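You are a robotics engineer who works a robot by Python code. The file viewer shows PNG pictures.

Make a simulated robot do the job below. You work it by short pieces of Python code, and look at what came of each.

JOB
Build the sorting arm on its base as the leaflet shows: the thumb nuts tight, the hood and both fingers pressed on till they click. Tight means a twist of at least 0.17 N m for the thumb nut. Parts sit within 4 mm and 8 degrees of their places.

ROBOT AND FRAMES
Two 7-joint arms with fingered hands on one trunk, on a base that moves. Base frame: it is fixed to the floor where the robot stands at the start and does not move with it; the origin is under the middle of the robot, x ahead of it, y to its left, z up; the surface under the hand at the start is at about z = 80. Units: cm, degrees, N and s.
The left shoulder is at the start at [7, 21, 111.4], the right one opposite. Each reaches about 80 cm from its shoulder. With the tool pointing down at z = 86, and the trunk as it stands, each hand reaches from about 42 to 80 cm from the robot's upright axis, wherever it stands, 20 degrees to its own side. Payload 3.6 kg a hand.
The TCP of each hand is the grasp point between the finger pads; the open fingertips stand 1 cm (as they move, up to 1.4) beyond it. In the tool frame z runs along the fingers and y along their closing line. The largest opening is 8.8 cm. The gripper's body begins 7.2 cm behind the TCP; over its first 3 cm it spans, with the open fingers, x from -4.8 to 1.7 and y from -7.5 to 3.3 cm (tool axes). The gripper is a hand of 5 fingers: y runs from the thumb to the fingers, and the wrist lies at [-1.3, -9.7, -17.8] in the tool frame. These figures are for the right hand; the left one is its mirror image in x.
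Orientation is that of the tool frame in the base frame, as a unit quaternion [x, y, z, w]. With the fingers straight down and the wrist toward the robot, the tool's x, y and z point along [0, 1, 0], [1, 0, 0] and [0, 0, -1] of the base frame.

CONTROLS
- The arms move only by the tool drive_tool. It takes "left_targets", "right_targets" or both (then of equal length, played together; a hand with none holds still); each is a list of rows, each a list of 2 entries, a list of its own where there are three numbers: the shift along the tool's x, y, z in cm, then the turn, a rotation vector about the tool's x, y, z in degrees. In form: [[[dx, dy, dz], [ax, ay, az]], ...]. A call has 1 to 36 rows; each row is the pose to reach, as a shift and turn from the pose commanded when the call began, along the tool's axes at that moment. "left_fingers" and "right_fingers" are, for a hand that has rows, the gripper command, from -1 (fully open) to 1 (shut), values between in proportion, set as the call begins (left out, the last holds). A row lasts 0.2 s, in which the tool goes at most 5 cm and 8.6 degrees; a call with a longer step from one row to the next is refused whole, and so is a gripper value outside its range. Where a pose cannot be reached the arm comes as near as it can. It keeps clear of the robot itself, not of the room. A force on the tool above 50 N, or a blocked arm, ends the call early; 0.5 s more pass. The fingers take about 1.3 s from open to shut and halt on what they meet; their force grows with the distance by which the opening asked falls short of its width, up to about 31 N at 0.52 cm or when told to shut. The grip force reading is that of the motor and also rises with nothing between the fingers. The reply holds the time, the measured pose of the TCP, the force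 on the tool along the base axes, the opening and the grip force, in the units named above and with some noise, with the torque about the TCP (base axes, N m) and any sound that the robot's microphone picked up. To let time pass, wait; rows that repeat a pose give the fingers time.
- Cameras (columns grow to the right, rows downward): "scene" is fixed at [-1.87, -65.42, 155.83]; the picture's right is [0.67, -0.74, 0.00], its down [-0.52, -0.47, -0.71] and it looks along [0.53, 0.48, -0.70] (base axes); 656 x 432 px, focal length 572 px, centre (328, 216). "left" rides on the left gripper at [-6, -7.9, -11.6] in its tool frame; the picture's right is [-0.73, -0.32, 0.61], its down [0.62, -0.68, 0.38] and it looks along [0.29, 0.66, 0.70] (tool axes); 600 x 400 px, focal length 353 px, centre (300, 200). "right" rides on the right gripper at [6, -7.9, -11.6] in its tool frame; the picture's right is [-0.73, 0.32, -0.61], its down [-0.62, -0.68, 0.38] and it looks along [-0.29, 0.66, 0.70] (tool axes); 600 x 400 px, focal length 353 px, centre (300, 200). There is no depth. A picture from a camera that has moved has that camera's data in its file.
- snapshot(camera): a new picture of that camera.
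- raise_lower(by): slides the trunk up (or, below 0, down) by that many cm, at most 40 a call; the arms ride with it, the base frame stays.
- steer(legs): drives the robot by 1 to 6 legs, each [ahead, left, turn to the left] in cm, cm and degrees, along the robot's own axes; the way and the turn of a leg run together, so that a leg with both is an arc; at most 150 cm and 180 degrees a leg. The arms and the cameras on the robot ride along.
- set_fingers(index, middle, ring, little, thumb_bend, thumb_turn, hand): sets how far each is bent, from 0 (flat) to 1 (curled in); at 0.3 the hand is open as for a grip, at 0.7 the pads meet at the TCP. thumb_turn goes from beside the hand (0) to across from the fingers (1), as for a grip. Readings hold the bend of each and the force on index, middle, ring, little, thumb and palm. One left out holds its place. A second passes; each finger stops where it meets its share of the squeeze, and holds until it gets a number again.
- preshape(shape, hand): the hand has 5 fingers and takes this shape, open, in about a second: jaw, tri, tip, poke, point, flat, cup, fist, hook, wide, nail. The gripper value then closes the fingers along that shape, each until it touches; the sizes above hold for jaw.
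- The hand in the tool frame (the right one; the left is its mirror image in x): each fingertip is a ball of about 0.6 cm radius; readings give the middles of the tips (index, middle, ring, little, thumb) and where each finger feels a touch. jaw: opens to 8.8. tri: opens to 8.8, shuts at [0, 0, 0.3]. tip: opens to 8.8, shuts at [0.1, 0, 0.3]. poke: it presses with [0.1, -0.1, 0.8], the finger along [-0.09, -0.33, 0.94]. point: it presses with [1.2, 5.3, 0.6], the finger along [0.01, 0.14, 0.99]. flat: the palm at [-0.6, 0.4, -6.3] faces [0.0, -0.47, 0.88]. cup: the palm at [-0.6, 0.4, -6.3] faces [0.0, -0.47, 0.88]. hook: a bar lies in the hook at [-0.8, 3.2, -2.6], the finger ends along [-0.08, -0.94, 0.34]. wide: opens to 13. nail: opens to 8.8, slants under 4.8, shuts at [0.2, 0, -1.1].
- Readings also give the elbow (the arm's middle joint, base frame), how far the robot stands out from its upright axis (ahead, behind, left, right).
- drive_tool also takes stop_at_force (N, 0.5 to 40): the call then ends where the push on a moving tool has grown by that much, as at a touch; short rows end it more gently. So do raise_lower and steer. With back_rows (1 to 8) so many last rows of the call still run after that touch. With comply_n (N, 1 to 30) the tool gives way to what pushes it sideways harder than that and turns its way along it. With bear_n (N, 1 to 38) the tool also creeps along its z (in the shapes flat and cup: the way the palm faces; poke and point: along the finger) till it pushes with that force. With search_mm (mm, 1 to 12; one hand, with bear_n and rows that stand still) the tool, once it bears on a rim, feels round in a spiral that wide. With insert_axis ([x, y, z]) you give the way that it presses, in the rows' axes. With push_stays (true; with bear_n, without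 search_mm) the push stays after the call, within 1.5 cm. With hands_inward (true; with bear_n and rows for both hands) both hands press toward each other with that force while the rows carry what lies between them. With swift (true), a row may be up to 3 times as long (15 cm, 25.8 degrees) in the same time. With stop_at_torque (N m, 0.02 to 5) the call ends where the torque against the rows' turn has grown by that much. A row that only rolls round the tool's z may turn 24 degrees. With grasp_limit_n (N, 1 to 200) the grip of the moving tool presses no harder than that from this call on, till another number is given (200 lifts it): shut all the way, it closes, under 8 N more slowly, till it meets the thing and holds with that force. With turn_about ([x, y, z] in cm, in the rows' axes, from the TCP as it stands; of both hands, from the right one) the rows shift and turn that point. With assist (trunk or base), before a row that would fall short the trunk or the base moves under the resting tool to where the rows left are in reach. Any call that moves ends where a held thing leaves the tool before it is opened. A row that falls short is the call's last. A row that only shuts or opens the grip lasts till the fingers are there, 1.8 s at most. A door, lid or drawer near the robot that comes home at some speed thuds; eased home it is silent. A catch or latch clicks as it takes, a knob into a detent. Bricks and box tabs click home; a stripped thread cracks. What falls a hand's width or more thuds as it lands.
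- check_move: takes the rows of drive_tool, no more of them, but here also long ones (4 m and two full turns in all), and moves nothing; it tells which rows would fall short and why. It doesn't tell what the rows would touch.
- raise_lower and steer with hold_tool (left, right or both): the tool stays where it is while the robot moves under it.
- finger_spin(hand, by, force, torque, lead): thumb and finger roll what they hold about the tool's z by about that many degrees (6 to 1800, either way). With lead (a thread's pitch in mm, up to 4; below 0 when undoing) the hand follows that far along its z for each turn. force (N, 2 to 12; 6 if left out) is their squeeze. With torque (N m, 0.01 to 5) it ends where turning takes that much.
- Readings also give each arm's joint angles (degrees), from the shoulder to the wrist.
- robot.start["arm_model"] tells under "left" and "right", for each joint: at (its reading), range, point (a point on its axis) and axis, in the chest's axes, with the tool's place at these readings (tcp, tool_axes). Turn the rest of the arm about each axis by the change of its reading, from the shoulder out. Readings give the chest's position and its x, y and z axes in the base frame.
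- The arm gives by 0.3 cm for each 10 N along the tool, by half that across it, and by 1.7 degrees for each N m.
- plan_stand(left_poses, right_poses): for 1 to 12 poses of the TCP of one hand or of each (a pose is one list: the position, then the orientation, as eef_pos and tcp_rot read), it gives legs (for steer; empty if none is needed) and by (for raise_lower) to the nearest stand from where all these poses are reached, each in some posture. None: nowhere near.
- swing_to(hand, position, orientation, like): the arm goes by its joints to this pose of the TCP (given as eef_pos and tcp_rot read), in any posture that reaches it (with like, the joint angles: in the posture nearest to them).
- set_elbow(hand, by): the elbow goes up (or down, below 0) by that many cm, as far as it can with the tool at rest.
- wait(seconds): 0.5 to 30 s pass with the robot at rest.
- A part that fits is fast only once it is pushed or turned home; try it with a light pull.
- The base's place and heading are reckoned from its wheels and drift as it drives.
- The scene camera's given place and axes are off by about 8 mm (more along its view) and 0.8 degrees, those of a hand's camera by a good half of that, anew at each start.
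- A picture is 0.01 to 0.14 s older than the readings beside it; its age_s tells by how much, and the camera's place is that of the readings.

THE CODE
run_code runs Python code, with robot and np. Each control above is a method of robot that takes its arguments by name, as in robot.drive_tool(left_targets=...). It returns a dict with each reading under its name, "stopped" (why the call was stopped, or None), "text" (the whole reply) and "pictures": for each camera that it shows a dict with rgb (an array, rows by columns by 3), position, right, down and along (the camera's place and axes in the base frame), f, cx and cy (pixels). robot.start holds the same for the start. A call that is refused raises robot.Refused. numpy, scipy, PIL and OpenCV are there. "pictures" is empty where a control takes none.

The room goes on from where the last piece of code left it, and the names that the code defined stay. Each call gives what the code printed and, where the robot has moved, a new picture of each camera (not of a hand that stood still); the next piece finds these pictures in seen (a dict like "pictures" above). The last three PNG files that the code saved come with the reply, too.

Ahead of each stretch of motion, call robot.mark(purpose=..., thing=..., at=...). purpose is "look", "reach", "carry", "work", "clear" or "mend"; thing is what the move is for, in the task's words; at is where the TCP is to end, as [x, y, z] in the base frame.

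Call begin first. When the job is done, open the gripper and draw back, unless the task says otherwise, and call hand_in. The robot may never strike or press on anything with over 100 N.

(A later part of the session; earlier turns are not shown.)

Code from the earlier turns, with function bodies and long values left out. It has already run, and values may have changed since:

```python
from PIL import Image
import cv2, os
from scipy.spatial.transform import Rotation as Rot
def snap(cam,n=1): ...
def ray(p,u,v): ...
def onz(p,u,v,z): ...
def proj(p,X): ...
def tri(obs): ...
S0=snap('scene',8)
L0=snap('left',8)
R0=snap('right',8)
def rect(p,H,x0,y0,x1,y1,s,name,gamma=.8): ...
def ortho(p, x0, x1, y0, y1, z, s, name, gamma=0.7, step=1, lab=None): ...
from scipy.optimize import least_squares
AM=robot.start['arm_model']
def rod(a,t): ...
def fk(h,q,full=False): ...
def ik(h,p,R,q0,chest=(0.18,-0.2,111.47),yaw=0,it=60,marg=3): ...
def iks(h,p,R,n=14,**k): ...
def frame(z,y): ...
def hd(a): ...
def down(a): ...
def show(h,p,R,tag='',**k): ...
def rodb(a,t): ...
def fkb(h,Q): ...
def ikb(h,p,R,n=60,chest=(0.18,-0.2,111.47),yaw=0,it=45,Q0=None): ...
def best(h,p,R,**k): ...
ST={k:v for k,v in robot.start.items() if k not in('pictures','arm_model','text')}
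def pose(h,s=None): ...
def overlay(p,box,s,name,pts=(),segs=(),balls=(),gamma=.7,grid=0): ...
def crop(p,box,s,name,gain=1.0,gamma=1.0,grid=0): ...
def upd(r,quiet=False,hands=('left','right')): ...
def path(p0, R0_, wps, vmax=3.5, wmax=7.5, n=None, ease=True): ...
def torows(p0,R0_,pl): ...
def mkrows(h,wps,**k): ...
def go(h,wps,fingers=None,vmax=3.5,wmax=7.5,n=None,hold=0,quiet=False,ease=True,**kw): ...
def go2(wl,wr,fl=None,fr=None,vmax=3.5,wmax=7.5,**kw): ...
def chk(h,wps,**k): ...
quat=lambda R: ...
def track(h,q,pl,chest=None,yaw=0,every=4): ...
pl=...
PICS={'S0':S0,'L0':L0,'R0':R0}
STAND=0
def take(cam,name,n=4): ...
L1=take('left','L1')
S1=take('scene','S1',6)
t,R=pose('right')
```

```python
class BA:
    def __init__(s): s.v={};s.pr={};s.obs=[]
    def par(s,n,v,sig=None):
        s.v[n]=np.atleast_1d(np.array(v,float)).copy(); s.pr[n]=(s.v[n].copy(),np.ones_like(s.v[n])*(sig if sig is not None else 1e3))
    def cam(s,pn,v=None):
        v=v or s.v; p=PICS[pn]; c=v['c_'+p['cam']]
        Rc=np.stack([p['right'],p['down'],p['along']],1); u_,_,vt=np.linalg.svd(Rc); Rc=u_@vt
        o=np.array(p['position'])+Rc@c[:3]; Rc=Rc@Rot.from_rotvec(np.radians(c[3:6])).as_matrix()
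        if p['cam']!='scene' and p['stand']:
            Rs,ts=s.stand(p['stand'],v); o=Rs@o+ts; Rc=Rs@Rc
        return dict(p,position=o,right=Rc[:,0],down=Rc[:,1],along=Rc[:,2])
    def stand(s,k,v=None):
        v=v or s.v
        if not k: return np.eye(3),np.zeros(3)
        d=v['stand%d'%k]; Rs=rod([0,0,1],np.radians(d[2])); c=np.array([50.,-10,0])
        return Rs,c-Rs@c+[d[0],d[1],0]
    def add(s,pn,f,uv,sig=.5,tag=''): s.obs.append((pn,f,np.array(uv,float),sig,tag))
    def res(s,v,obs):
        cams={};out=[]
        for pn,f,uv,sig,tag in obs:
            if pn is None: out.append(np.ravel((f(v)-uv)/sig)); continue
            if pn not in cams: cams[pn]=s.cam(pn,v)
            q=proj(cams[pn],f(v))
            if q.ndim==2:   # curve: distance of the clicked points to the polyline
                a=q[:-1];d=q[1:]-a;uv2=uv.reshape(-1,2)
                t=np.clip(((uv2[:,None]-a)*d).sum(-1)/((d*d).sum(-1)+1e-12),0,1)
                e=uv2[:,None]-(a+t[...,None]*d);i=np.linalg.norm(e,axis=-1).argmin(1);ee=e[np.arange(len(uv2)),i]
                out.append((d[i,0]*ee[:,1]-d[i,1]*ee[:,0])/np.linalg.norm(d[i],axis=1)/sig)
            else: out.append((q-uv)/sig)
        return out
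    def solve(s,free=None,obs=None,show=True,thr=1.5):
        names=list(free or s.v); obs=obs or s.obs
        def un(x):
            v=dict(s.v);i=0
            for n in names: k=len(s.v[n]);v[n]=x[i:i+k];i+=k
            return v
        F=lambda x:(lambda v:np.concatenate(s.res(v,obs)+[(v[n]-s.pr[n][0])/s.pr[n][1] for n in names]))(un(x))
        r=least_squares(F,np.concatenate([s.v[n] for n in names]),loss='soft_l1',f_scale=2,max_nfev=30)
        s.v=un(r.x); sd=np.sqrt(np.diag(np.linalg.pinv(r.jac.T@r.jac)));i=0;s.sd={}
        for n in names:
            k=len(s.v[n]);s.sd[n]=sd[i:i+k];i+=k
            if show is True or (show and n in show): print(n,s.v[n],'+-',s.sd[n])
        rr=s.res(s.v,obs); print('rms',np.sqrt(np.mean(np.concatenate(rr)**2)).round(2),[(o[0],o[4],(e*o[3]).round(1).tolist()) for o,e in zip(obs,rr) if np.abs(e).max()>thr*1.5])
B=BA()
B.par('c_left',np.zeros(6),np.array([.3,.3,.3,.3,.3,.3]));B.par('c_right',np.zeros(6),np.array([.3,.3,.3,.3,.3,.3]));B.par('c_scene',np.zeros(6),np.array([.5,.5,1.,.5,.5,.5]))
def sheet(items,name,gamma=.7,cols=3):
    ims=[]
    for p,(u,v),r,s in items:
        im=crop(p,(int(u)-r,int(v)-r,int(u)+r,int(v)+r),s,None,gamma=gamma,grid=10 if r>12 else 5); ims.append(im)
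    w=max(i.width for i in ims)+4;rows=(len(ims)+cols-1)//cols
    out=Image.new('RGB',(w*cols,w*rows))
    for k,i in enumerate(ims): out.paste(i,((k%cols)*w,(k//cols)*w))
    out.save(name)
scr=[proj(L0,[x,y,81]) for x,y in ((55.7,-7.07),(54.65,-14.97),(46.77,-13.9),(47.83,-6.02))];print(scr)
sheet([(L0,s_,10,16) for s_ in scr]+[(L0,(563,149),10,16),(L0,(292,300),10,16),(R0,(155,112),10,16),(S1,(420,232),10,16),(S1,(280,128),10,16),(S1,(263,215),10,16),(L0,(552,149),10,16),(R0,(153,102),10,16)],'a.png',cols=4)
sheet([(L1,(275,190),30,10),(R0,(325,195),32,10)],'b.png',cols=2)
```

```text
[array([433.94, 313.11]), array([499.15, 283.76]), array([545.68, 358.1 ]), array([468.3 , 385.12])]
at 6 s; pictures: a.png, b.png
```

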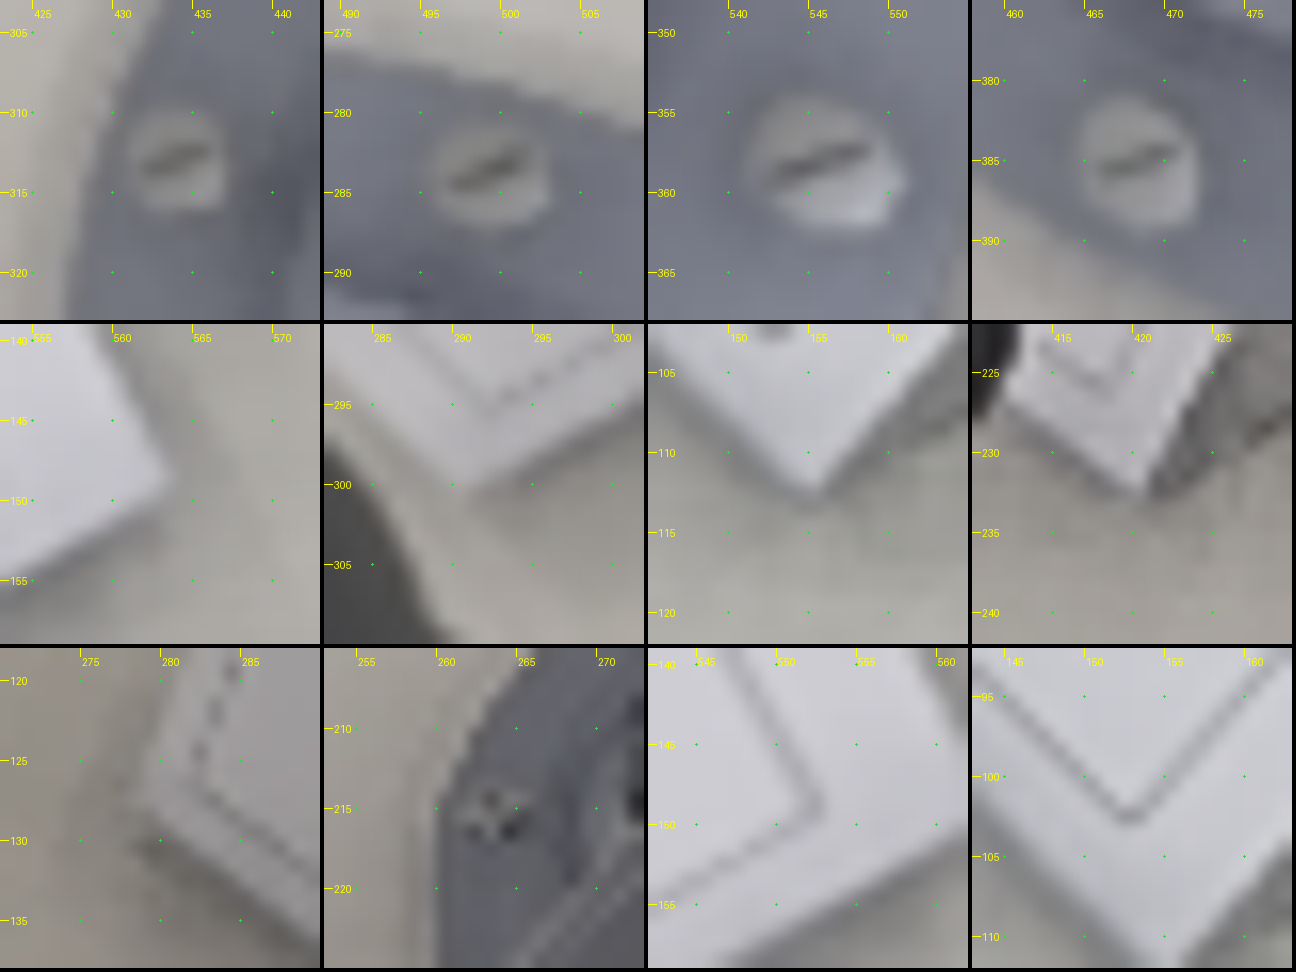

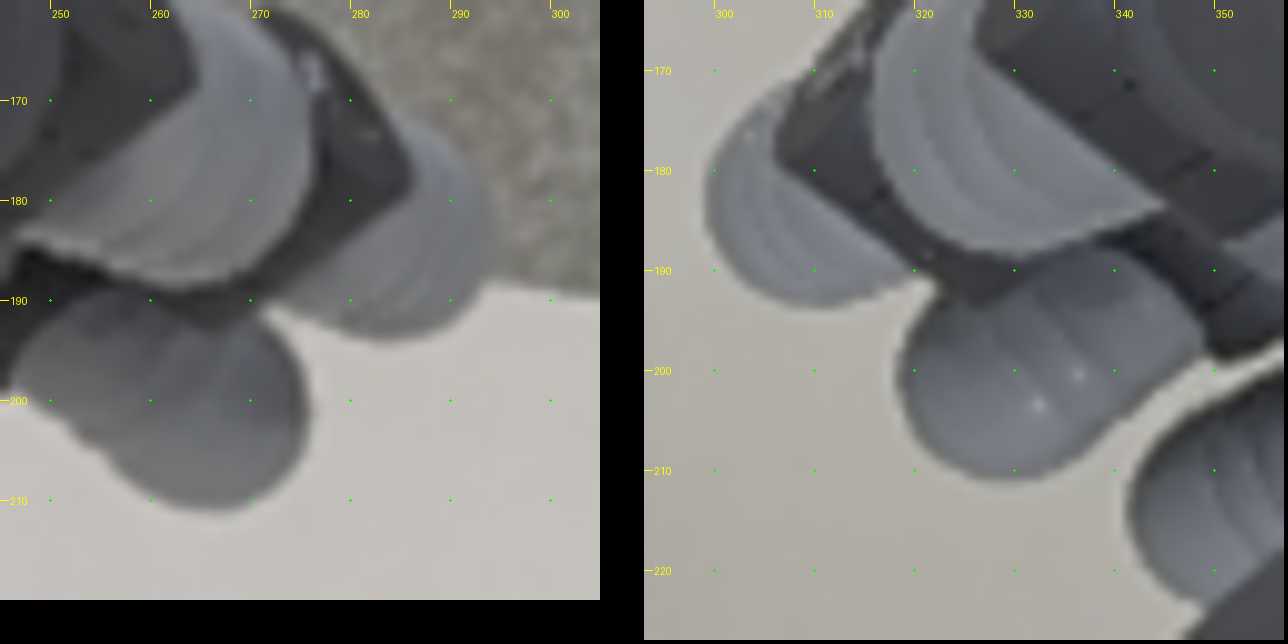

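```python
def mount(h):
    ts=[];Rs=[]
    for p in PICS.values():
        if p['cam'] in('left','right'):
            t,R=pose(p['cam'],p['st']); Rc=np.stack([p['right'],p['down'],p['along']],1)
            tt=R.T@(p['position']-t);RR=R.T@Rc
            if p['cam']!=h: Mx=np.diag([-1,1,1.]); tt=Mx@tt; RR=Mx@RR@Mx
            ts.append(tt);Rs.append(RR)
    return np.mean(ts,0),Rot.from_matrix(np.array(Rs)).mean().as_matrix(),np.array(ts)
MT={h:mount(h) for h in('left','right')};print(MT['left'])
def toolof(pn):
    p=PICS[pn];tt,RR,_=MT[p['cam']];Rc=np.stack([p['right'],p['down'],p['along']],1);u_,_,vt=np.linalg.svd(Rc);R=u_@vt@RR.T
    return np.array(p['position'])-R@tt,R
def tipobs(pn,i,uv,sig=.6):
    p=PICS[pn]
    def f(v,pn=pn,i=i):
        t,R=toolof(pn);X=t+R@np.array(p['st'][p['cam']+'_fingertips'][i]);Rs,ts=B.stand(p['stand'],v);return Rs@X+ts
    B.add(pn,f,uv,sig,'tip%d'%i)
tipobs('L1',0,(283.6,183.0));tipobs('L1',1,(265.5,200.6))
tipobs('R0',0,(310,182.8));tipobs('R0',1,(328.8,200.6));tipobs('R0',2,(351.8,213.7),.8)
def tipscene(pn,h,i,uv,sig=1.):
    p=PICS[pn];t,R=pose(h,p['st']);X=t+R@np.array(p['st'][h+'_fingertips'][i])
    B.add(pn,lambda v:(lambda a:a[0]@X+a[1])(B.stand(p['stand'],v)),uv,sig,'stip')
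tipscene('S1','left',0,(222.2,219));tipscene('S1','right',4,(393.8,261));tipscene('S1','right',1,(462.3,220.7));tipscene('S1','right',2,(451.6,217.2));tipscene('S1','right',0,(474.2,216.5))
B.par('tz',80,.5);B.par('servo',[4.4,2.3,3.6,1.15,1.7]);B.par('s1',[38.9,-9,133]);B.par('base',[51.2,-10.5,-7.4]);B.par('scr',[4.0,.7],[1,.2])
def flat(n,loc):
    def f(v):
        l=np.array(loc(v) if callable(loc) else loc,float);o=v[n]
        return l@rod([0,0,1],np.radians(o[2])).T+[o[0],o[1],v['tz'][0]]
    return f
# servo frame: x toward the shaft end
sc=lambda n,a,b,c:flat(n,lambda v:[a*v['servo'][0]/2,b*v['servo'][1]/2,c*v['servo'][2]])
shaft=lambda n:flat(n,lambda v:[v['servo'][3],0,v['servo'][2]+v['servo'][4]])
for (a,b,c),uv in {(1,1,1):(396.1,273.6),(-1,1,1):(343.7,310),(-1,-1,1):(359.4,343.8),(1,-1,1):(415.7,307.5),(1,-1,0):(434.7,316.1),(-1,-1,0):(382.7,348.4),(1,1,0):(415.9,285.5)}.items(): B.add('L1',sc('s1',a,b,c),uv,.6)
B.add('L1',shaft('s1'),(375,291.8))
for (a,b,c),uv in {(1,-1,1):(230,233.6),(-1,-1,1):(256,233.3),(1,1,1):(229.2,243.6),(1,1,0):(231,257)}.items(): B.add('S1',sc('s1',a,b,c),uv,.6)
B.add('S1',shaft('s1'),(234.7,229.9))
screw=lambda a,b:flat('base',lambda v:[a*v['scr'][0],b*v['scr'][0],v['scr'][1]])
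for ab,uv in {(1,1):(433.9,313),(1,-1):(499.2,283.7),(-1,-1):(545.8,358),(-1,1):(468.2,385)}.items(): B.add('L0',screw(*ab),uv,.3)
B.add('S1',screw(-1,1),(263.6,215.6))
def pt(n,init,obs,sig=.5):
    if n not in B.v: B.par(n,init)
    for pn,uv in obs.items(): B.add(pn,lambda v:v[n],uv,sig,n)
pt('lfBR',[63.4,-29.9,80.6],{'L0':(553,149.2),'R0':(152.8,102.9),'S1':(418.3,226.3)})
pt('lfBL',[68,10,81],{'L0':(292.4,295.5),'S1':(282,126.5)})
pt('hoodtop',[59.4,-45.9,84.3],{'R0':(250.8,196.5),'S1':(493,277.8)},1)
pt('nutFtop',[80.3,-36.3,83.4],{'R0':(255,76.5),'S1':(504.5,189.5),'L0':(505,34)},1)
B.add(None,lambda v:v['lfBR'][2]-v['lfBL'][2],0,.03)
B.solve()
```

```text
(array([ -6.04,  -7.94, -11.67]), array([[-0.73,  0.62,  0.29],
       [-0.32, -0.68,  0.66],
       [ 0.61,  0.38,  0.7 ]]), array([[ -5.93,  -7.89, -11.61],
       [ -6.07,  -7.88, -11.69],
       [ -6.12,  -8.04, -11.7 ]]))
c_left [ 0.05 -0.02 -0.34 -0.14  0.12 -0.22] +- [0.09 0.08 0.19 0.2  0.23 0.18]
c_right [ 0.38  0.18  0.04  0.08  0.02 -0.08] +- [0.08 0.08 0.21 0.22 0.21 0.23]
c_scene [ 0.02  0.31  2.   -0.02  0.36 -0.18] +- [0.28 0.27 0.41 0.18 0.18 0.22]
tz [80.01] +- [0.15]
servo [4.37 2.42 3.41 1.1  2.26] +- [0.05 0.04 0.07 0.04 0.08]
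s1 [ 39.31  -9.91 132.76] +- [0.05 0.08 0.41]
base [ 51.04 -10.67  -7.48] +- [0.13 0.11 0.27]
scr [4.04 0.51] +- [0.02 0.21]
lfBR [ 63.59 -29.37  81.34] +- [0.22 0.13 0.28]
lfBL [68.69 10.16 81.34] +- [0.27 0.26 0.28]
hoodtop [ 59.39 -46.2   84.49] +- [0.43 0.17 0.5 ]
nutFtop [ 80.31 -36.68  83.36] +- [0.43 0.19 0.37]
rms 4.14 [('R0', 'tip0', [-0.2, 1.5]), ('S1', 'stip', [-8.6, -2.2]), ('S1', 'stip', [12.7, 5.0]), ('S1', 'stip', [-31.9, -3.4])]
at 6 s; pictures: none, as the robot has not moved
```

```python
B.obs=[o for o in B.obs if o[4]!='stip']
tipscene('S1','left',0,(222.2,219));tipscene('S1','right',4,(393.8,261));tipscene('S1','right',2,(462.3,220.7));tipscene('S1','right',1,(451.6,217.2));tipscene('S1','right',3,(474.2,216.5))
B.solve()
c=B.cam('L1')
def boxsegs(f):
    E=[]
    for z in (0,1): E.append([f(1,1,z),f(-1,1,z),f(-1,-1,z),f(1,-1,z),f(1,1,z)])
    for a in(1,-1):
        for b in (1,-1): E.append([f(a,b,0),f(a,b,1)])
    return E
overlay(c,(335,262,445,360),8,'a.png',segs=boxsegs(lambda a,b,z:sc('s1',a,b,z)(B.v)),pts=[shaft('s1')(B.v)])
```

```text
c_left [ 0.05  0.01 -0.33 -0.05  0.12 -0.18] +- [0.08 0.08 0.19 0.19 0.23 0.17]
c_right [ 0.37  0.13  0.11 -0.08  0.08 -0.12] +- [0.08 0.08 0.21 0.21 0.2  0.24]
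c_scene [ 0.22  0.41  1.64 -0.02  0.3   0.03] +- [0.26 0.22 0.29 0.16 0.17 0.2 ]
tz [79.95] +- [0.15]
servo [4.38 2.42 3.41 1.1  2.26] +- [0.05 0.04 0.07 0.04 0.08]
s1 [ 39.3   -9.94 132.68] +- [0.05 0.08 0.41]
base [ 51.1  -10.66  -7.55] +- [0.13 0.11 0.26]
scr [4.05 0.45] +- [0.02 0.22]
lfBR [ 63.72 -29.46  81.09] +- [0.21 0.12 0.27]
lfBL [68.93 10.3  81.09] +- [0.26 0.26 0.27]
hoodtop [ 59.6  -46.37  84.12] +- [0.4  0.15 0.47]
nutFtop [ 80.55 -36.84  83.08] +- [0.4  0.17 0.36]
rms 0.59 [('R0', 'tip0', [-0.2, 1.4])]
at 6 s; pictures: a.png
```

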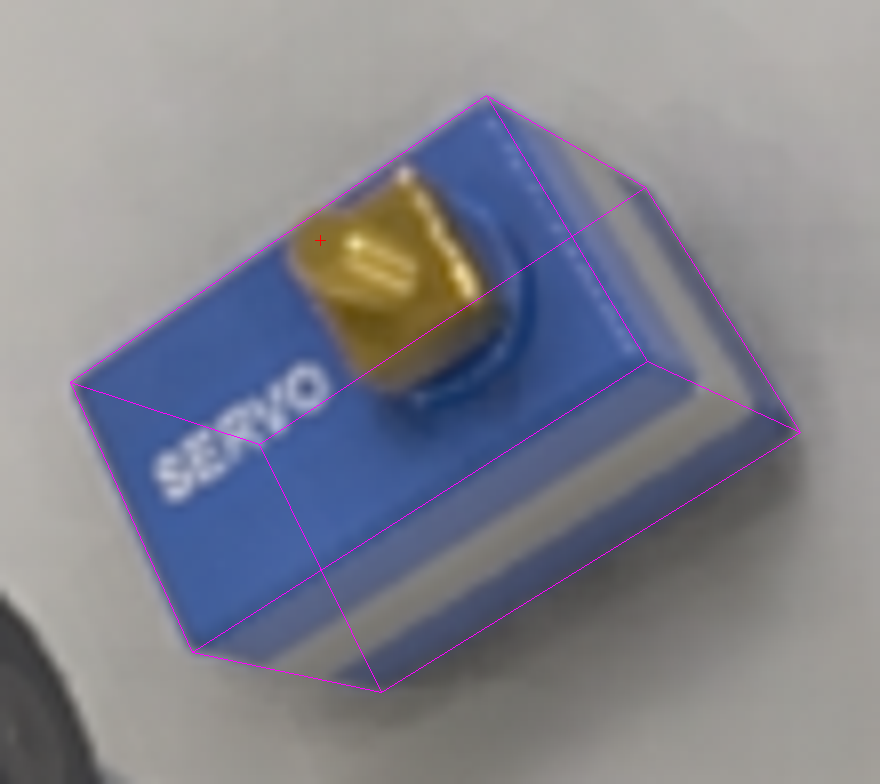

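```python
g=[39.3,-9.94,83.3];Rg=down(-137.3)
robot.mark(purpose='reach',thing='first servo',at=g)
go('left',[([39.3,-9.94,88],Rg),(g,Rg)],fingers=0.0,vmax=2.0)
print(ST['left_fingertips'])
L2=take('left','L2',2)
def grip(h,val=1,lim=None,**kw):
    a={h+'_targets':[[[0,0,0],[0,0,0]]],h+'_fingers':val}
    if lim: a['grasp_limit_n']=lim
    r=upd(robot.drive_tool(**a,**kw),hands=(h,)); print('  tips',r[h+'_fingertips'],'gf',r[h+'_gripper_force'],{k:v for k,v in r.items() if 'touch' in k and k.startswith(h)}); return r
overlay(B.cam('L2'),(200,150,420,370),4,'a.png',segs=boxsegs(lambda a,b,z:sc('s1',a,b,z)(B.v)),pts=[shaft('s1')(B.v)],grid=10)
```

```text
t 7.4 stop None ["left joints allow a turn about the tool's z of: [50.0, -40.0]"]
  left [39.38, -10.01, 83.14] F [-0.5, 0.1, 0.7] T [-0.02, -0.01, 0.03] w 4.35 ff [0.0, 0.0, 0.0, 0.0, 0.0, 0.1] q [87, 8, -105, 83, 126, -60, -76]
[[-0.67, 2.81, 0.35], [0.71, 2.81, 0.34], [2.11, -0.68, -4.55], [2.98, -0.79, -5.14], [0.03, -2.94, 0.16]]
at 7 s; pictures: scene, left, a.png
```

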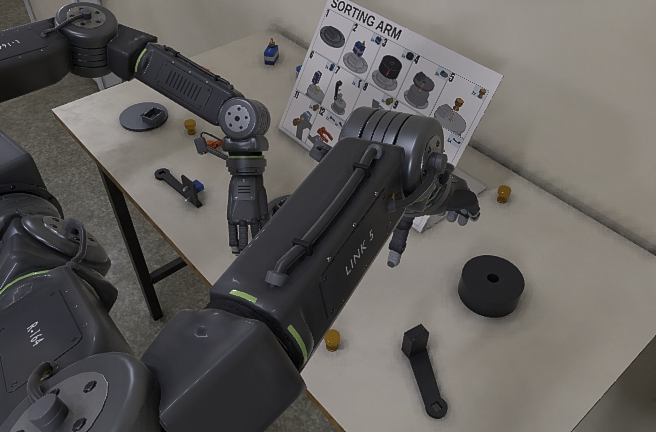

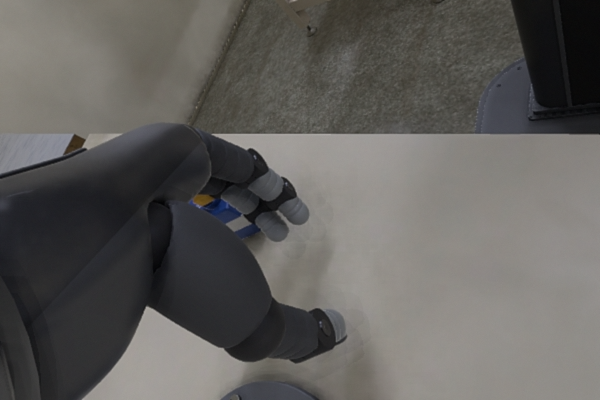

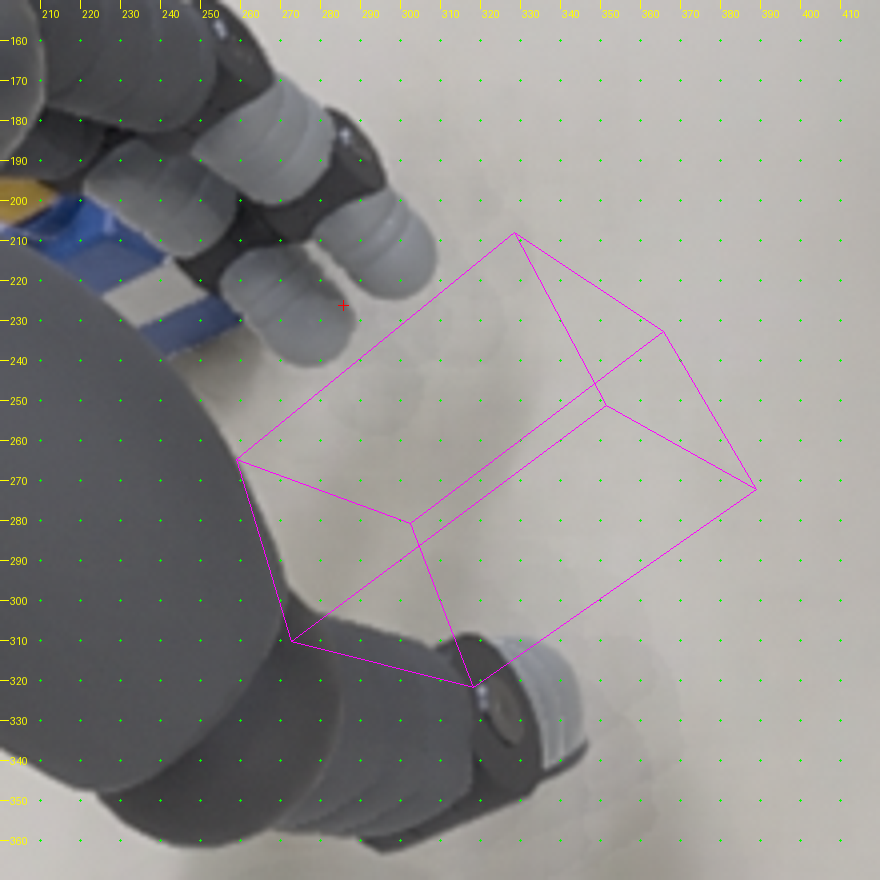

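```python
c=B.cam('L2')
print(onz(c,260,231,80), onz(c,241,239,80), c['position'])
print(L2['age_s'], seen['left']['position'], L2['position'])
circ=lambda c_,r,z:[[c_[0]+r*np.cos(t),c_[1]+r*np.sin(t),z] for t in np.linspace(0,2*np.pi,60)]
overlay(c,(0,0,600,400),2.2,'a.png',segs=[circ(B.v['base'],6.3,80.45)],pts=[screw(a,b)(B.v) for a in(1,-1) for b in (1,-1)])
crop(c,(170,170,290,270),10,'b.png',gamma=.7,grid=10)
S2=take('scene','S2',4)
crop(S2,(190,150,340,300),7,'c.png',gamma=.7,grid=10)
print(os.listdir('pics'))
```

```text
[ 37.38 -16.8   80.  ] [ 38.05 -18.39  80.  ] [41.26  0.08 94.99]
0.047 [41.18 -0.18 94.8 ] [41.18 -0.18 94.8 ]
['001_scene.png', '021_right.json', '014_left.png', '032_left.json', '001_right.png', '036_scene.png', '044_left.png', '046_scene.json', '043_left.json', '047_scene.json', '009_scene.png', '034_right.png', '000_scene.png', '034_left.json', '044_scene.json', '044_right.png', '039_scene.png', '000_left.json', '016_left.json', '006_scene.png', '018_right.png', '001_right.json', '036_scene.json', '000_left.png', '009_scene.json', '002_scene.png', '007_scene.png', '022_right.png', '037_scene.png', '030_left.png', '010_left.json', '017_left.json', '047_scene.png', '019_right.png', '027_scene.png', '000_scene.json', '015_left.png', '034_right.json', '043_left.png', '039_scene.json', '023_right.png', '044_left.json', '013_left.json', '011_left.png', '021_right.png', '048_scene.png', '005_scene.png', '034_scene.png', '013_left.png', '027_scene.json', '044_scene.png', '005_scene.json', '012_left.png', '003_scene.json', '031_left.json', '003_scene.png', '000_right.png', '011_left.json', '032_left.png', '046_scene.png', '018_right.json', '035_scene.json', '017_left.png', '020_right.json', '040_scene.json', '001_left.png', '042_left.png', '034_left.png',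 '038_scene.png', '024_right.png', '010_left.png', '006_scene.json', '044_right.json', '045_scene.png', '001_left.json', '048_scene.json', '033_left.png', '037_scene.json', '015_left.json', '007_scene.json', '019_right.json', '014_left.json', '042_left.json', '025_right.json', '008_scene.png', '030_left.json', '045_scene.json', '023_right.json', '033_left.json', '027_left.png', '031_left.png', '004_scene.json', '038_scene.json', '002_scene.json', '004_scene.png', '027_right.json', '040_scene.png', '012_left.json', '024_right.json', '008_scene.json', '027_left.json', '027_right.png', '034_scene.json', '016_left.png', '022_right.json', '020_right.png', '035_scene.png', '001_scene.json', '025_right.png', '000_right.json']
at 7 s; pictures: a.png, b.png, c.png
```

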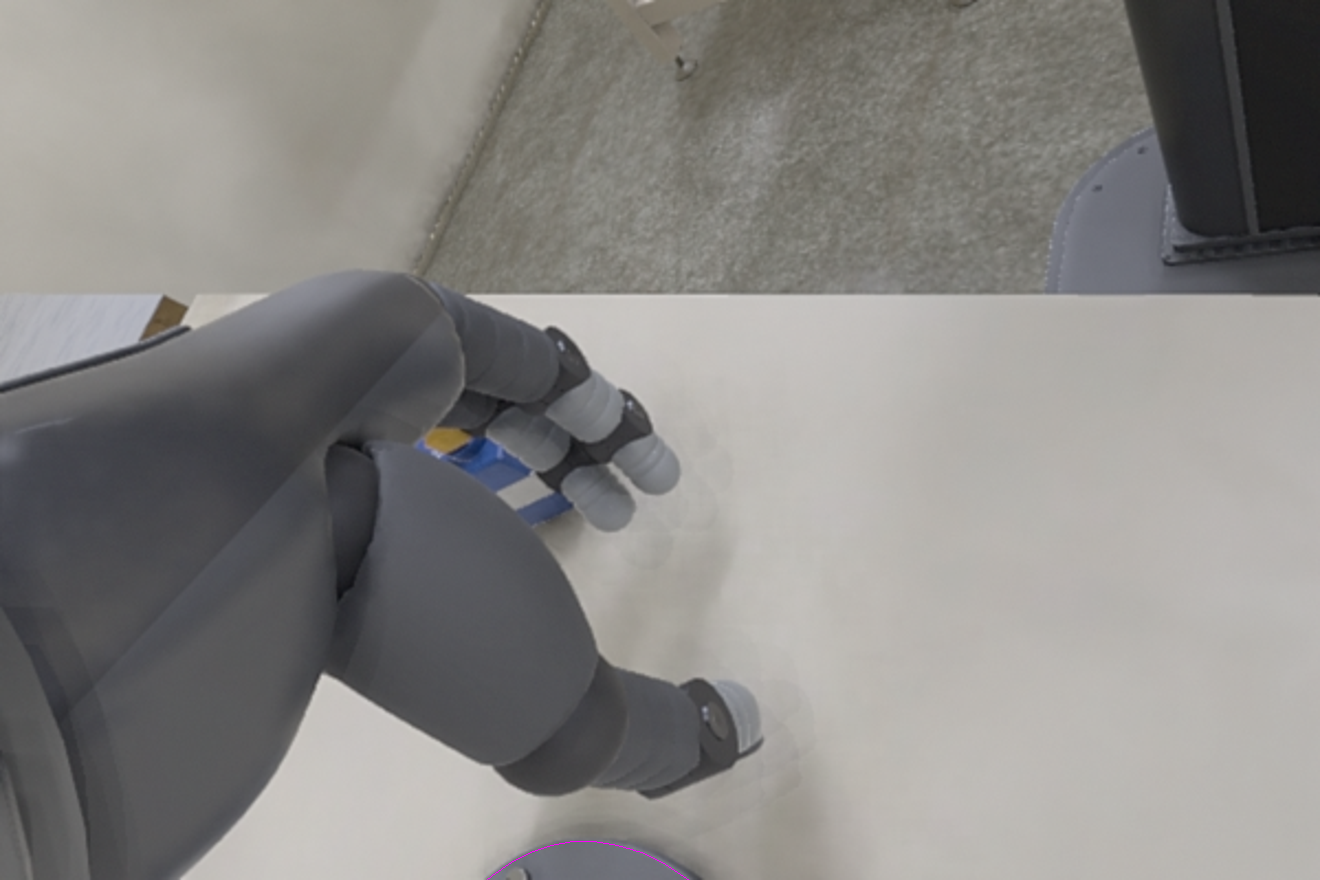

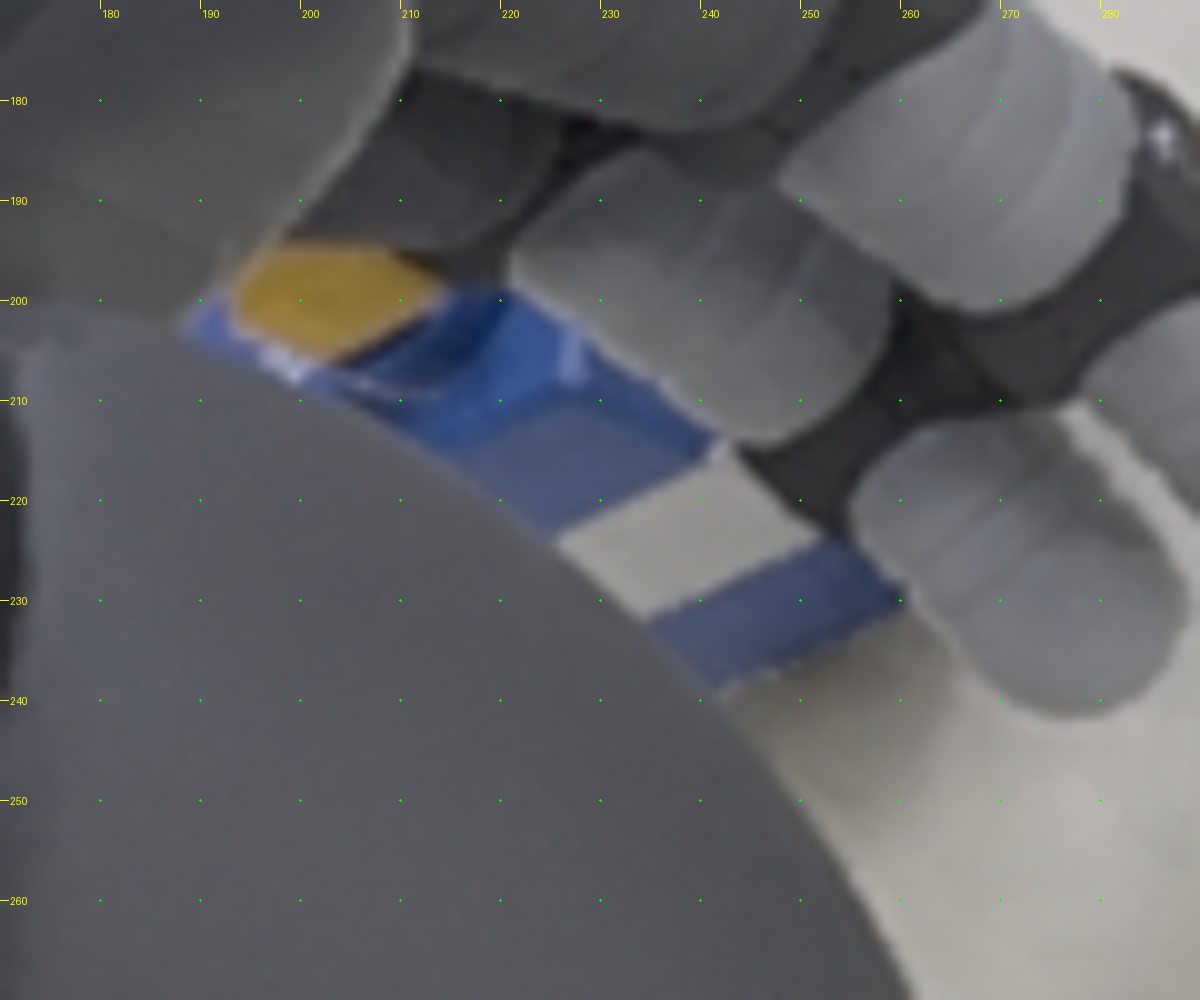

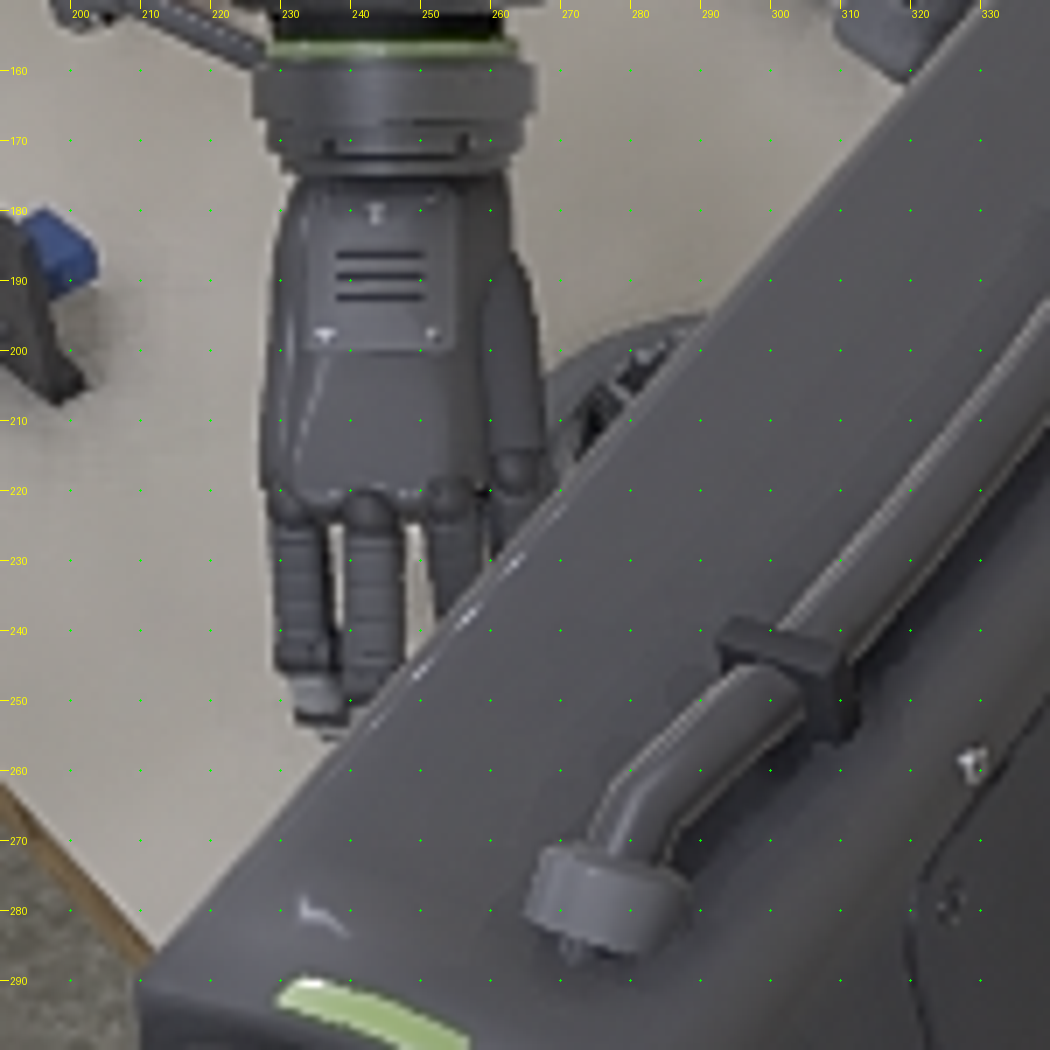

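```python
Rg=down(-157)
wp=[([39.2,-10.5,88.5],down(-139)),([37.1,-19.3,89.5],Rg)]
chk('left',wp+[([37.1,-19.3,83.3],Rg),([37.1,-19.3,88],Rg),([51.2,-9.5,88],down(-7.5))])
robot.mark(purpose='mend',thing='first servo',at=[37.1,-19.3,89.5])
go('left',wp,vmax=3)
L3=take('left','L3',3)
```

```text
check left every row is in reach
left fingertips at the last pose, as now bent (base frame): [[53.9, -10.4, 87.9], [54.1, -9.0, 87.9], [50.9, -7.2, 92.8], [50.9, -6.3, 93.4], [48.3, -9.0, 88.0]]
t 9.2 stop None ["left joints allow a turn about the tool's z of: [10.0, -80.0]"]
  left [37.12, -19.13, 89.58] F [-0.8, 0.4, -0.3] T [0.01, -0.04, 0.02] w 4.35 ff [0.0, 0.0, 0.1, 0.0, 0.0, 0.1] q [89, -14, -97, 62, 130, -80, -87]
at 9 s; pictures: scene, left
```

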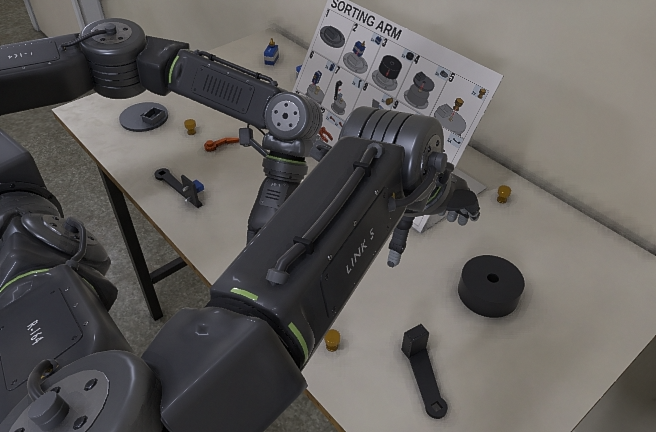

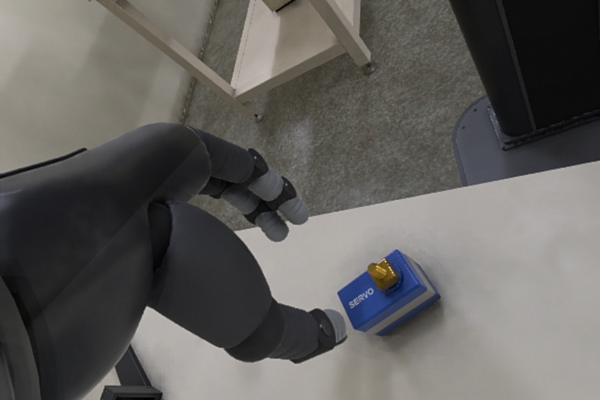

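```python
crop(L3,(328,240,448,345),10,'a.png',gamma=.7,grid=10)
```

```text
at 9 s; pictures: a.png
```

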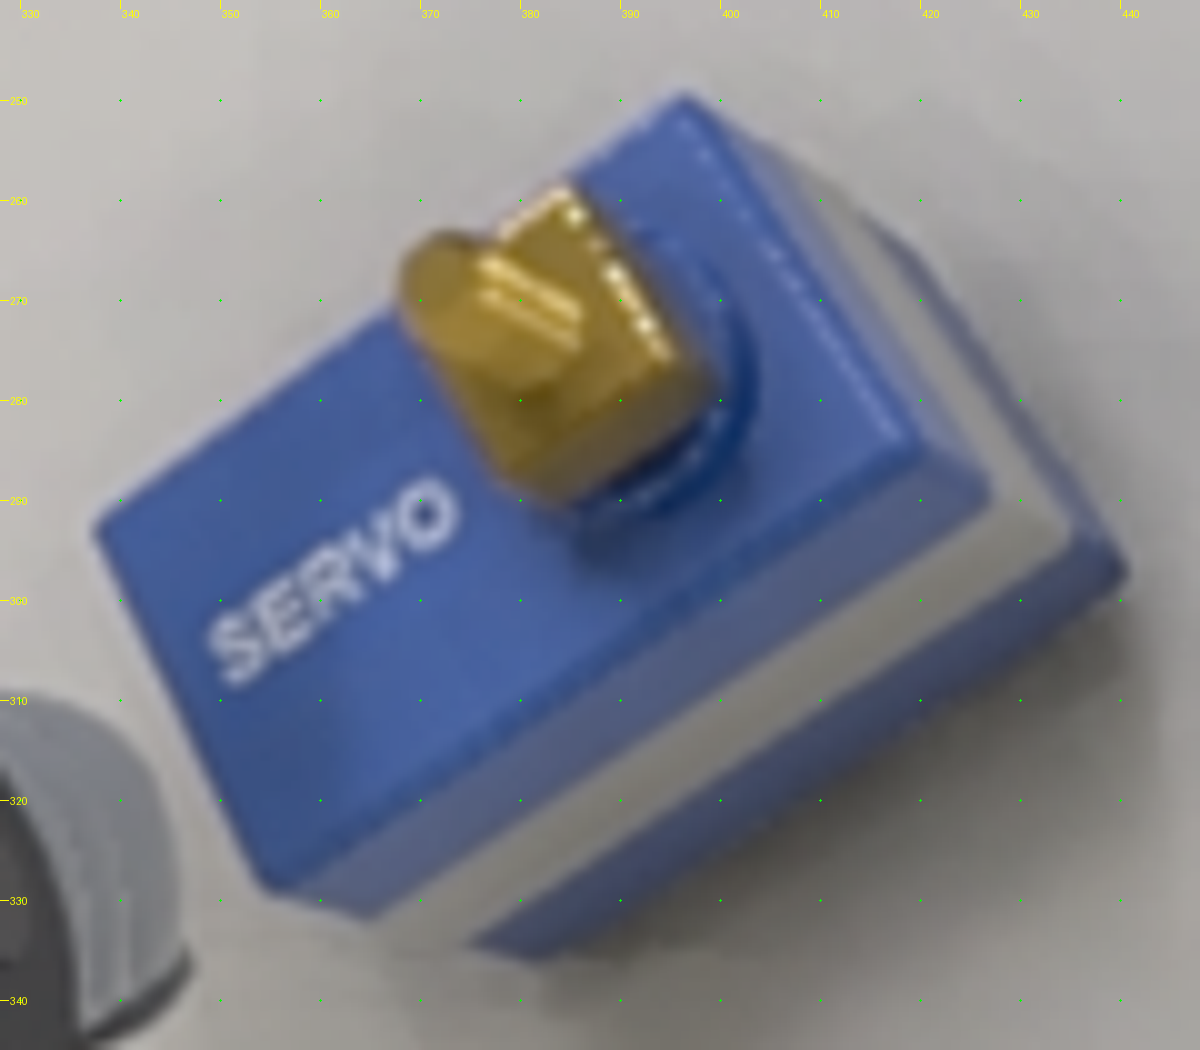

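```python
B.par('s1b',[37.1,-19.3,113])
for (a,b,c),uv in {(1,1,1):(396.6,248.8),(-1,1,1):(336.8,292.3),(-1,-1,1):(354.6,330),(1,-1,1):(419.5,285),(1,-1,0):(441.3,297.3),(-1,-1,0):(381.7,336.8),(1,1,0):(419.3,264.2)}.items(): B.add('L3',sc('s1b',a,b,c),uv,.6)
B.add('L3',shaft('s1b'),(372.7,267.5))
B.add('L2',sc('s1b',1,-1,0),(260.3,230.7),.8);B.add('L2',sc('s1b',1,-1,1),(227.5,208.5),.8)
tipobs('L2',0,(298.2,213.8));tipobs('L2',1,(277.6,230.5))
MT={h:mount(h) for h in('left','right')}
B.solve(show=['c_left','tz','servo','s1b','base'])
o=B.v['s1b'];Rg=down(o[2]+90);g=[o[0],o[1],83.25]
robot.mark(purpose='reach',thing='first servo',at=g)
go('left',[([o[0],o[1],87],Rg),(g,Rg)],vmax=1.8)
L4=take('left','L4',2)
overlay(B.cam('L4'),(200,150,420,370),4,'a.png',segs=boxsegs(lambda a,b,z:sc('s1b',a,b,z)(B.v)),pts=[shaft('s1b')(B.v)],grid=10)
```

```text
c_left [ 0.03  0.04 -0.45  0.13  0.18  0.18] +- [0.08 0.06 0.12 0.17 0.22 0.13]
tz [80.18] +- [0.1]
servo [4.37 2.42 3.34 1.1  2.23] +- [0.03 0.02 0.05 0.03 0.05]
base [ 51.01 -10.63  -7.95] +- [0.12 0.1  0.24]
s1b [ 36.83 -18.64 112.9 ] +- [0.05 0.06 0.34]
rms 1.1 [('L1', 'tip0', [0.7, 1.6]), ('R0', 'tip0', [-0.2, 1.4]), ('L2', '', [6.3, -3.4])]
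t 10.6 stop None ["left joints allow a turn about the tool's z of: [10.0, -60.0]"]
  left [36.96, -18.61, 83.48] F [0.1, -0.2, -0.4] T [0.0, -0.04, 0.02] w 4.35 ff [0.1, 0.0, 0.1, 0.0, 0.0, 0.0] q [83, -14, -101, 60, 127, -76, -92]
at 11 s; pictures: scene, left, a.png
```

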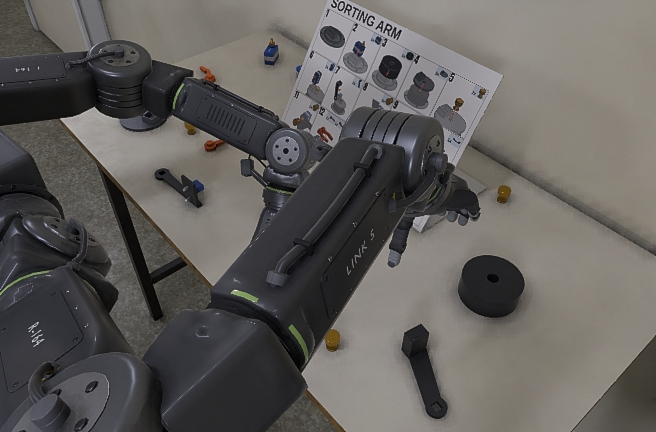

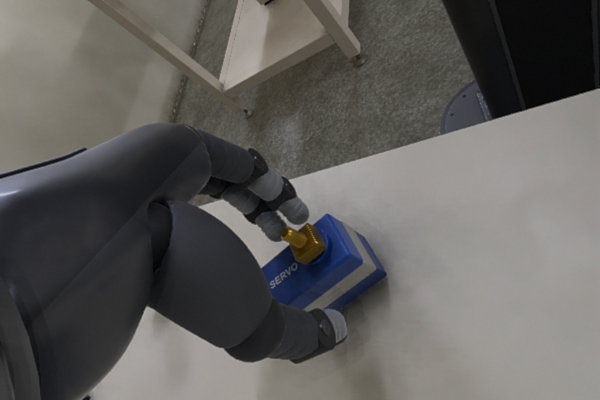

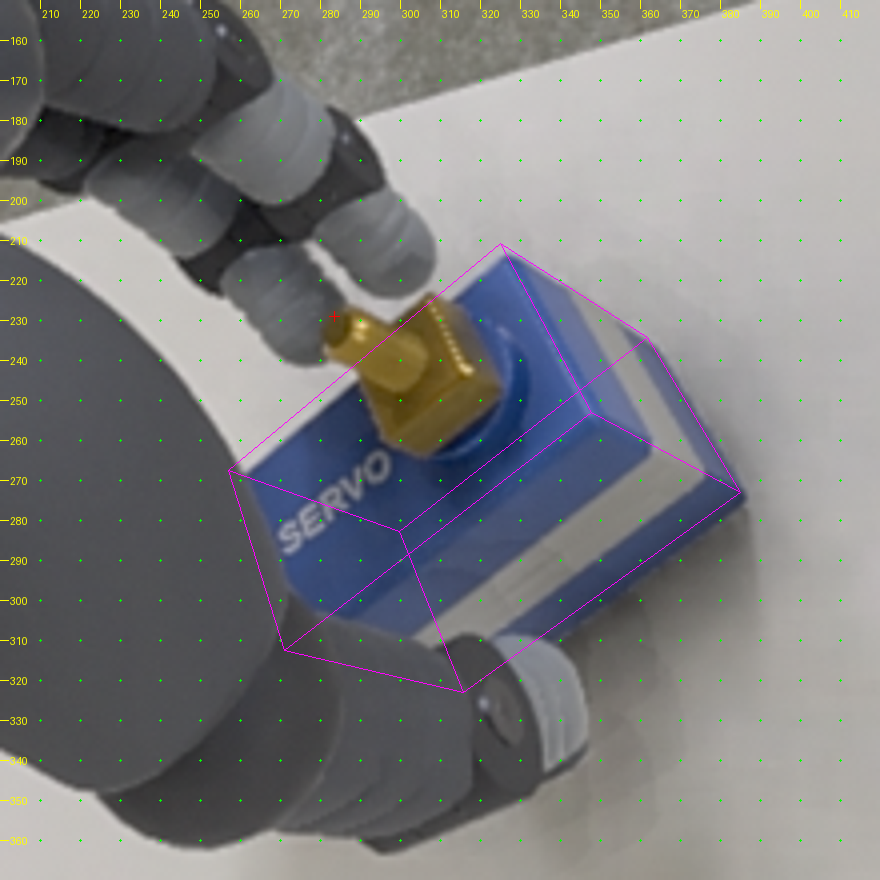

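```python
print(toolof('L4')[0], toolof('L3')[0], toolof('L2')[0])
robot.mark(purpose='reach',thing='first servo',at=[36.9,-18.6,83.1])
r=upd(robot.drive_tool(left_targets=[[[0,0,.3],[0,0,0]]]*2+[[[0,0,.3],[0,0,0]]]*3,left_fingers=1,grasp_limit_n=20),hands=('left',))
print(r['text'])
L5=take('left','L5',3)
```

```text
[ 36.96 -18.6   83.31] [ 36.94 -19.17  89.55] [ 39.53 -10.    83.15]
t 12.1 stop None ["left joints allow a turn about the tool's z of: [10.0, -60.0]"]
  left [37.01, -18.66, 83.07] F [-0.4, -0.4, -0.4] T [0.0, 0.01, -0.01] w 2.12 ff [7.2, 7.3, 0.1, 0.1, 14.8, 0.1] q [82, -14, -101, 60, 126, -76, -92]
time: 12.1
left_eef_pos: [37.01, -18.66, 83.07]
left_tcp_rot: [0.832, -0.555, 0.001, 0.001]
left_force: [-0.4, -0.4, -0.4]
left_mean force: [-0.17, -0.18, 0.05]
left_torque: [0.0, 0.01, -0.01]
left_gripper_width: 2.12
left_gripper_force: 20.1
left_shape: tri
left_bend: [0.61, 0.62, 0.96, 0.98, 0.6, 1.0]
left_finger forces: [7.2, 7.3, 0.1, 0.1, 14.8, 0.1]
left_fingertips: [[-0.72, 1.65, 0.29], [0.75, 1.5, 0.32], [2.01, -0.62, -4.79], [3.0, -0.78, -5.37], [0.05, -1.66, 0.17]]
left_touch: [[-0.63, 1.23, 0.31], [0.6, 1.21, 0.31], -, -, [0.05, -1.28, 0.18]]
left_joint angles: [82.5, -13.9, -101.4, 59.8, 126.4, -75.8, -91.8]
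left_elbow: [36.02, 10.98, 107.32]
right_eef_pos: [38.9, -43.58, 108.14]
right_tcp_rot: [0.707, 0.707, 0.001, -0.001]
right_force: [0.2, 0.6, 0.8]
right_mean force: [-0.15, 0.07, 0.21]
right_torque: [0.05, 0.0, 0.0]
right_gripper_width: 8.74
right_gripper_force: 0.0
right_shape: jaw
right_bend: [0.3, 0.3, 0.3, 0.3, 0.3, 0.97]
right_finger forces: [0.0, 0.0, 0.0, 0.0, 0.0, 0.1]
right_fingertips: [[0.51, 4.84, 0.25], [-0.94, 5.02, 0.3], [-2.29, 5.04, 0.01], [-3.57, 4.77, -1.65], [-0.05, -5.04, 0.08]]
right_joint angles: [39.5, 119.7, -28.1, 118.9, 107.9, -55.7, 15.2]
right_elbow: [0.09, -48.83, 124.04]
left joints allow a turn about the tool's z of: [10.0, -60.0]
trunk travel left (down, up): [-65.0, 29.0]
robot x, y, heading: [-0.19, -0.03, -0.2]
stands out: [52.4, 26.7, 27.3, 55.6]
chest position: [0.21, -0.34, 111.5]
chest axes: [[1.0, 0.0, -0.0021], [0.0, 1.0, 0.0022], [0.0021, -0.0022, 1.0]]
at 12 s; pictures: scene, left
```

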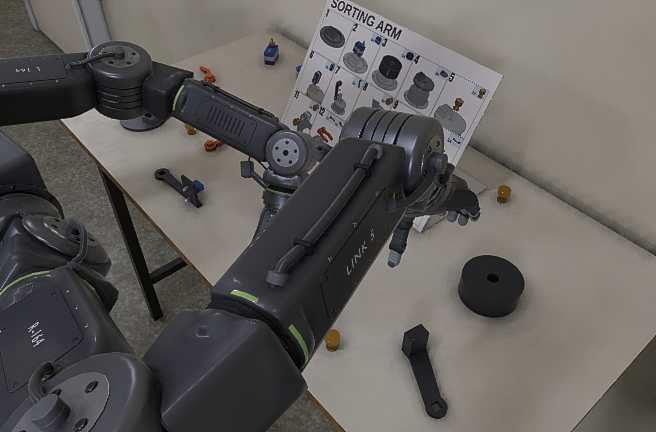

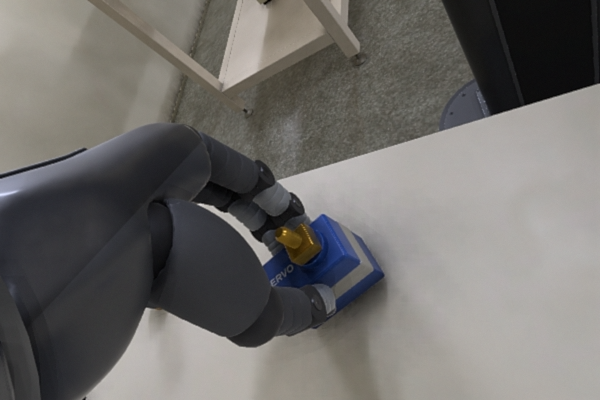

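```python
def mount(h,names=('L0','R0','L5')):
    ts=[];Rs=[]
    for n in names:
        p=PICS[n]
        t,R=pose(p['cam'],p['st']); Rc=np.stack([p['right'],p['down'],p['along']],1)
        tt=R.T@(p['position']-t);RR=R.T@Rc
        if p['cam']!=h: Mx=np.diag([-1,1,1.]); tt=Mx@tt; RR=Mx@RR@Mx
        ts.append(tt);Rs.append(RR)
    return np.mean(ts,0),Rot.from_matrix(np.array(Rs)).mean().as_matrix(),np.array(ts)
MT={h:mount(h) for h in('left','right')};print(MT['left'][0],MT['left'][2])
def sync(h):
    p=dict(robot.snapshot(camera=h)['pictures'][h]);p['cam']=h;PICS['_']=p
    t,R=toolof('_');ST[h+'_eef_pos']=t.round(3).tolist();ST[h+'_tcp_rot']=quat(R);return t,R
def rv(R,R0_): return np.degrees(Rot.from_matrix(R@R0_.T).as_rotvec())
t,R=sync('left')
tgt=np.array([51.15,-9.55,86.4]);Rg=down(-7.7)
robot.mark(purpose='carry',thing='first servo',at=[51.15,-9.55,83.5])
go('left',[(t+[0.3,.2,3.5],R),([44,-14,88.5],down(-85)),(tgt+[0,0,1.5],down(-12)),(tgt,Rg)],vmax=3)
L6=take('left','L6',3);t,R=sync('left');print(t,rv(R,Rg))
crop(L6,(240,180,480,400),5,'a.png',gamma=.7,grid=10)
```

```text
[ -6.03  -7.86 -11.62] [[ -5.93  -7.89 -11.61]
 [ -6.07  -7.88 -11.69]
 [ -6.09  -7.79 -11.56]]
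t 17.2 stop None ["left joints allow a turn about the tool's z of: [50.0, -50.0]"]
  left [50.97, -9.59, 86.69] F [0.0, -0.4, -1.3] T [0.02, -0.01, 0.0] w 1.81 ff [9.5, 10.0, 0.0, 0.0, 19.4, 0.0] q [100, 3, -114, 95, 59, -66, 97]
[50.97 -9.36 86.59] [ 0.06  0.33 -0.06]
at 17 s; pictures: scene, left, a.png
```

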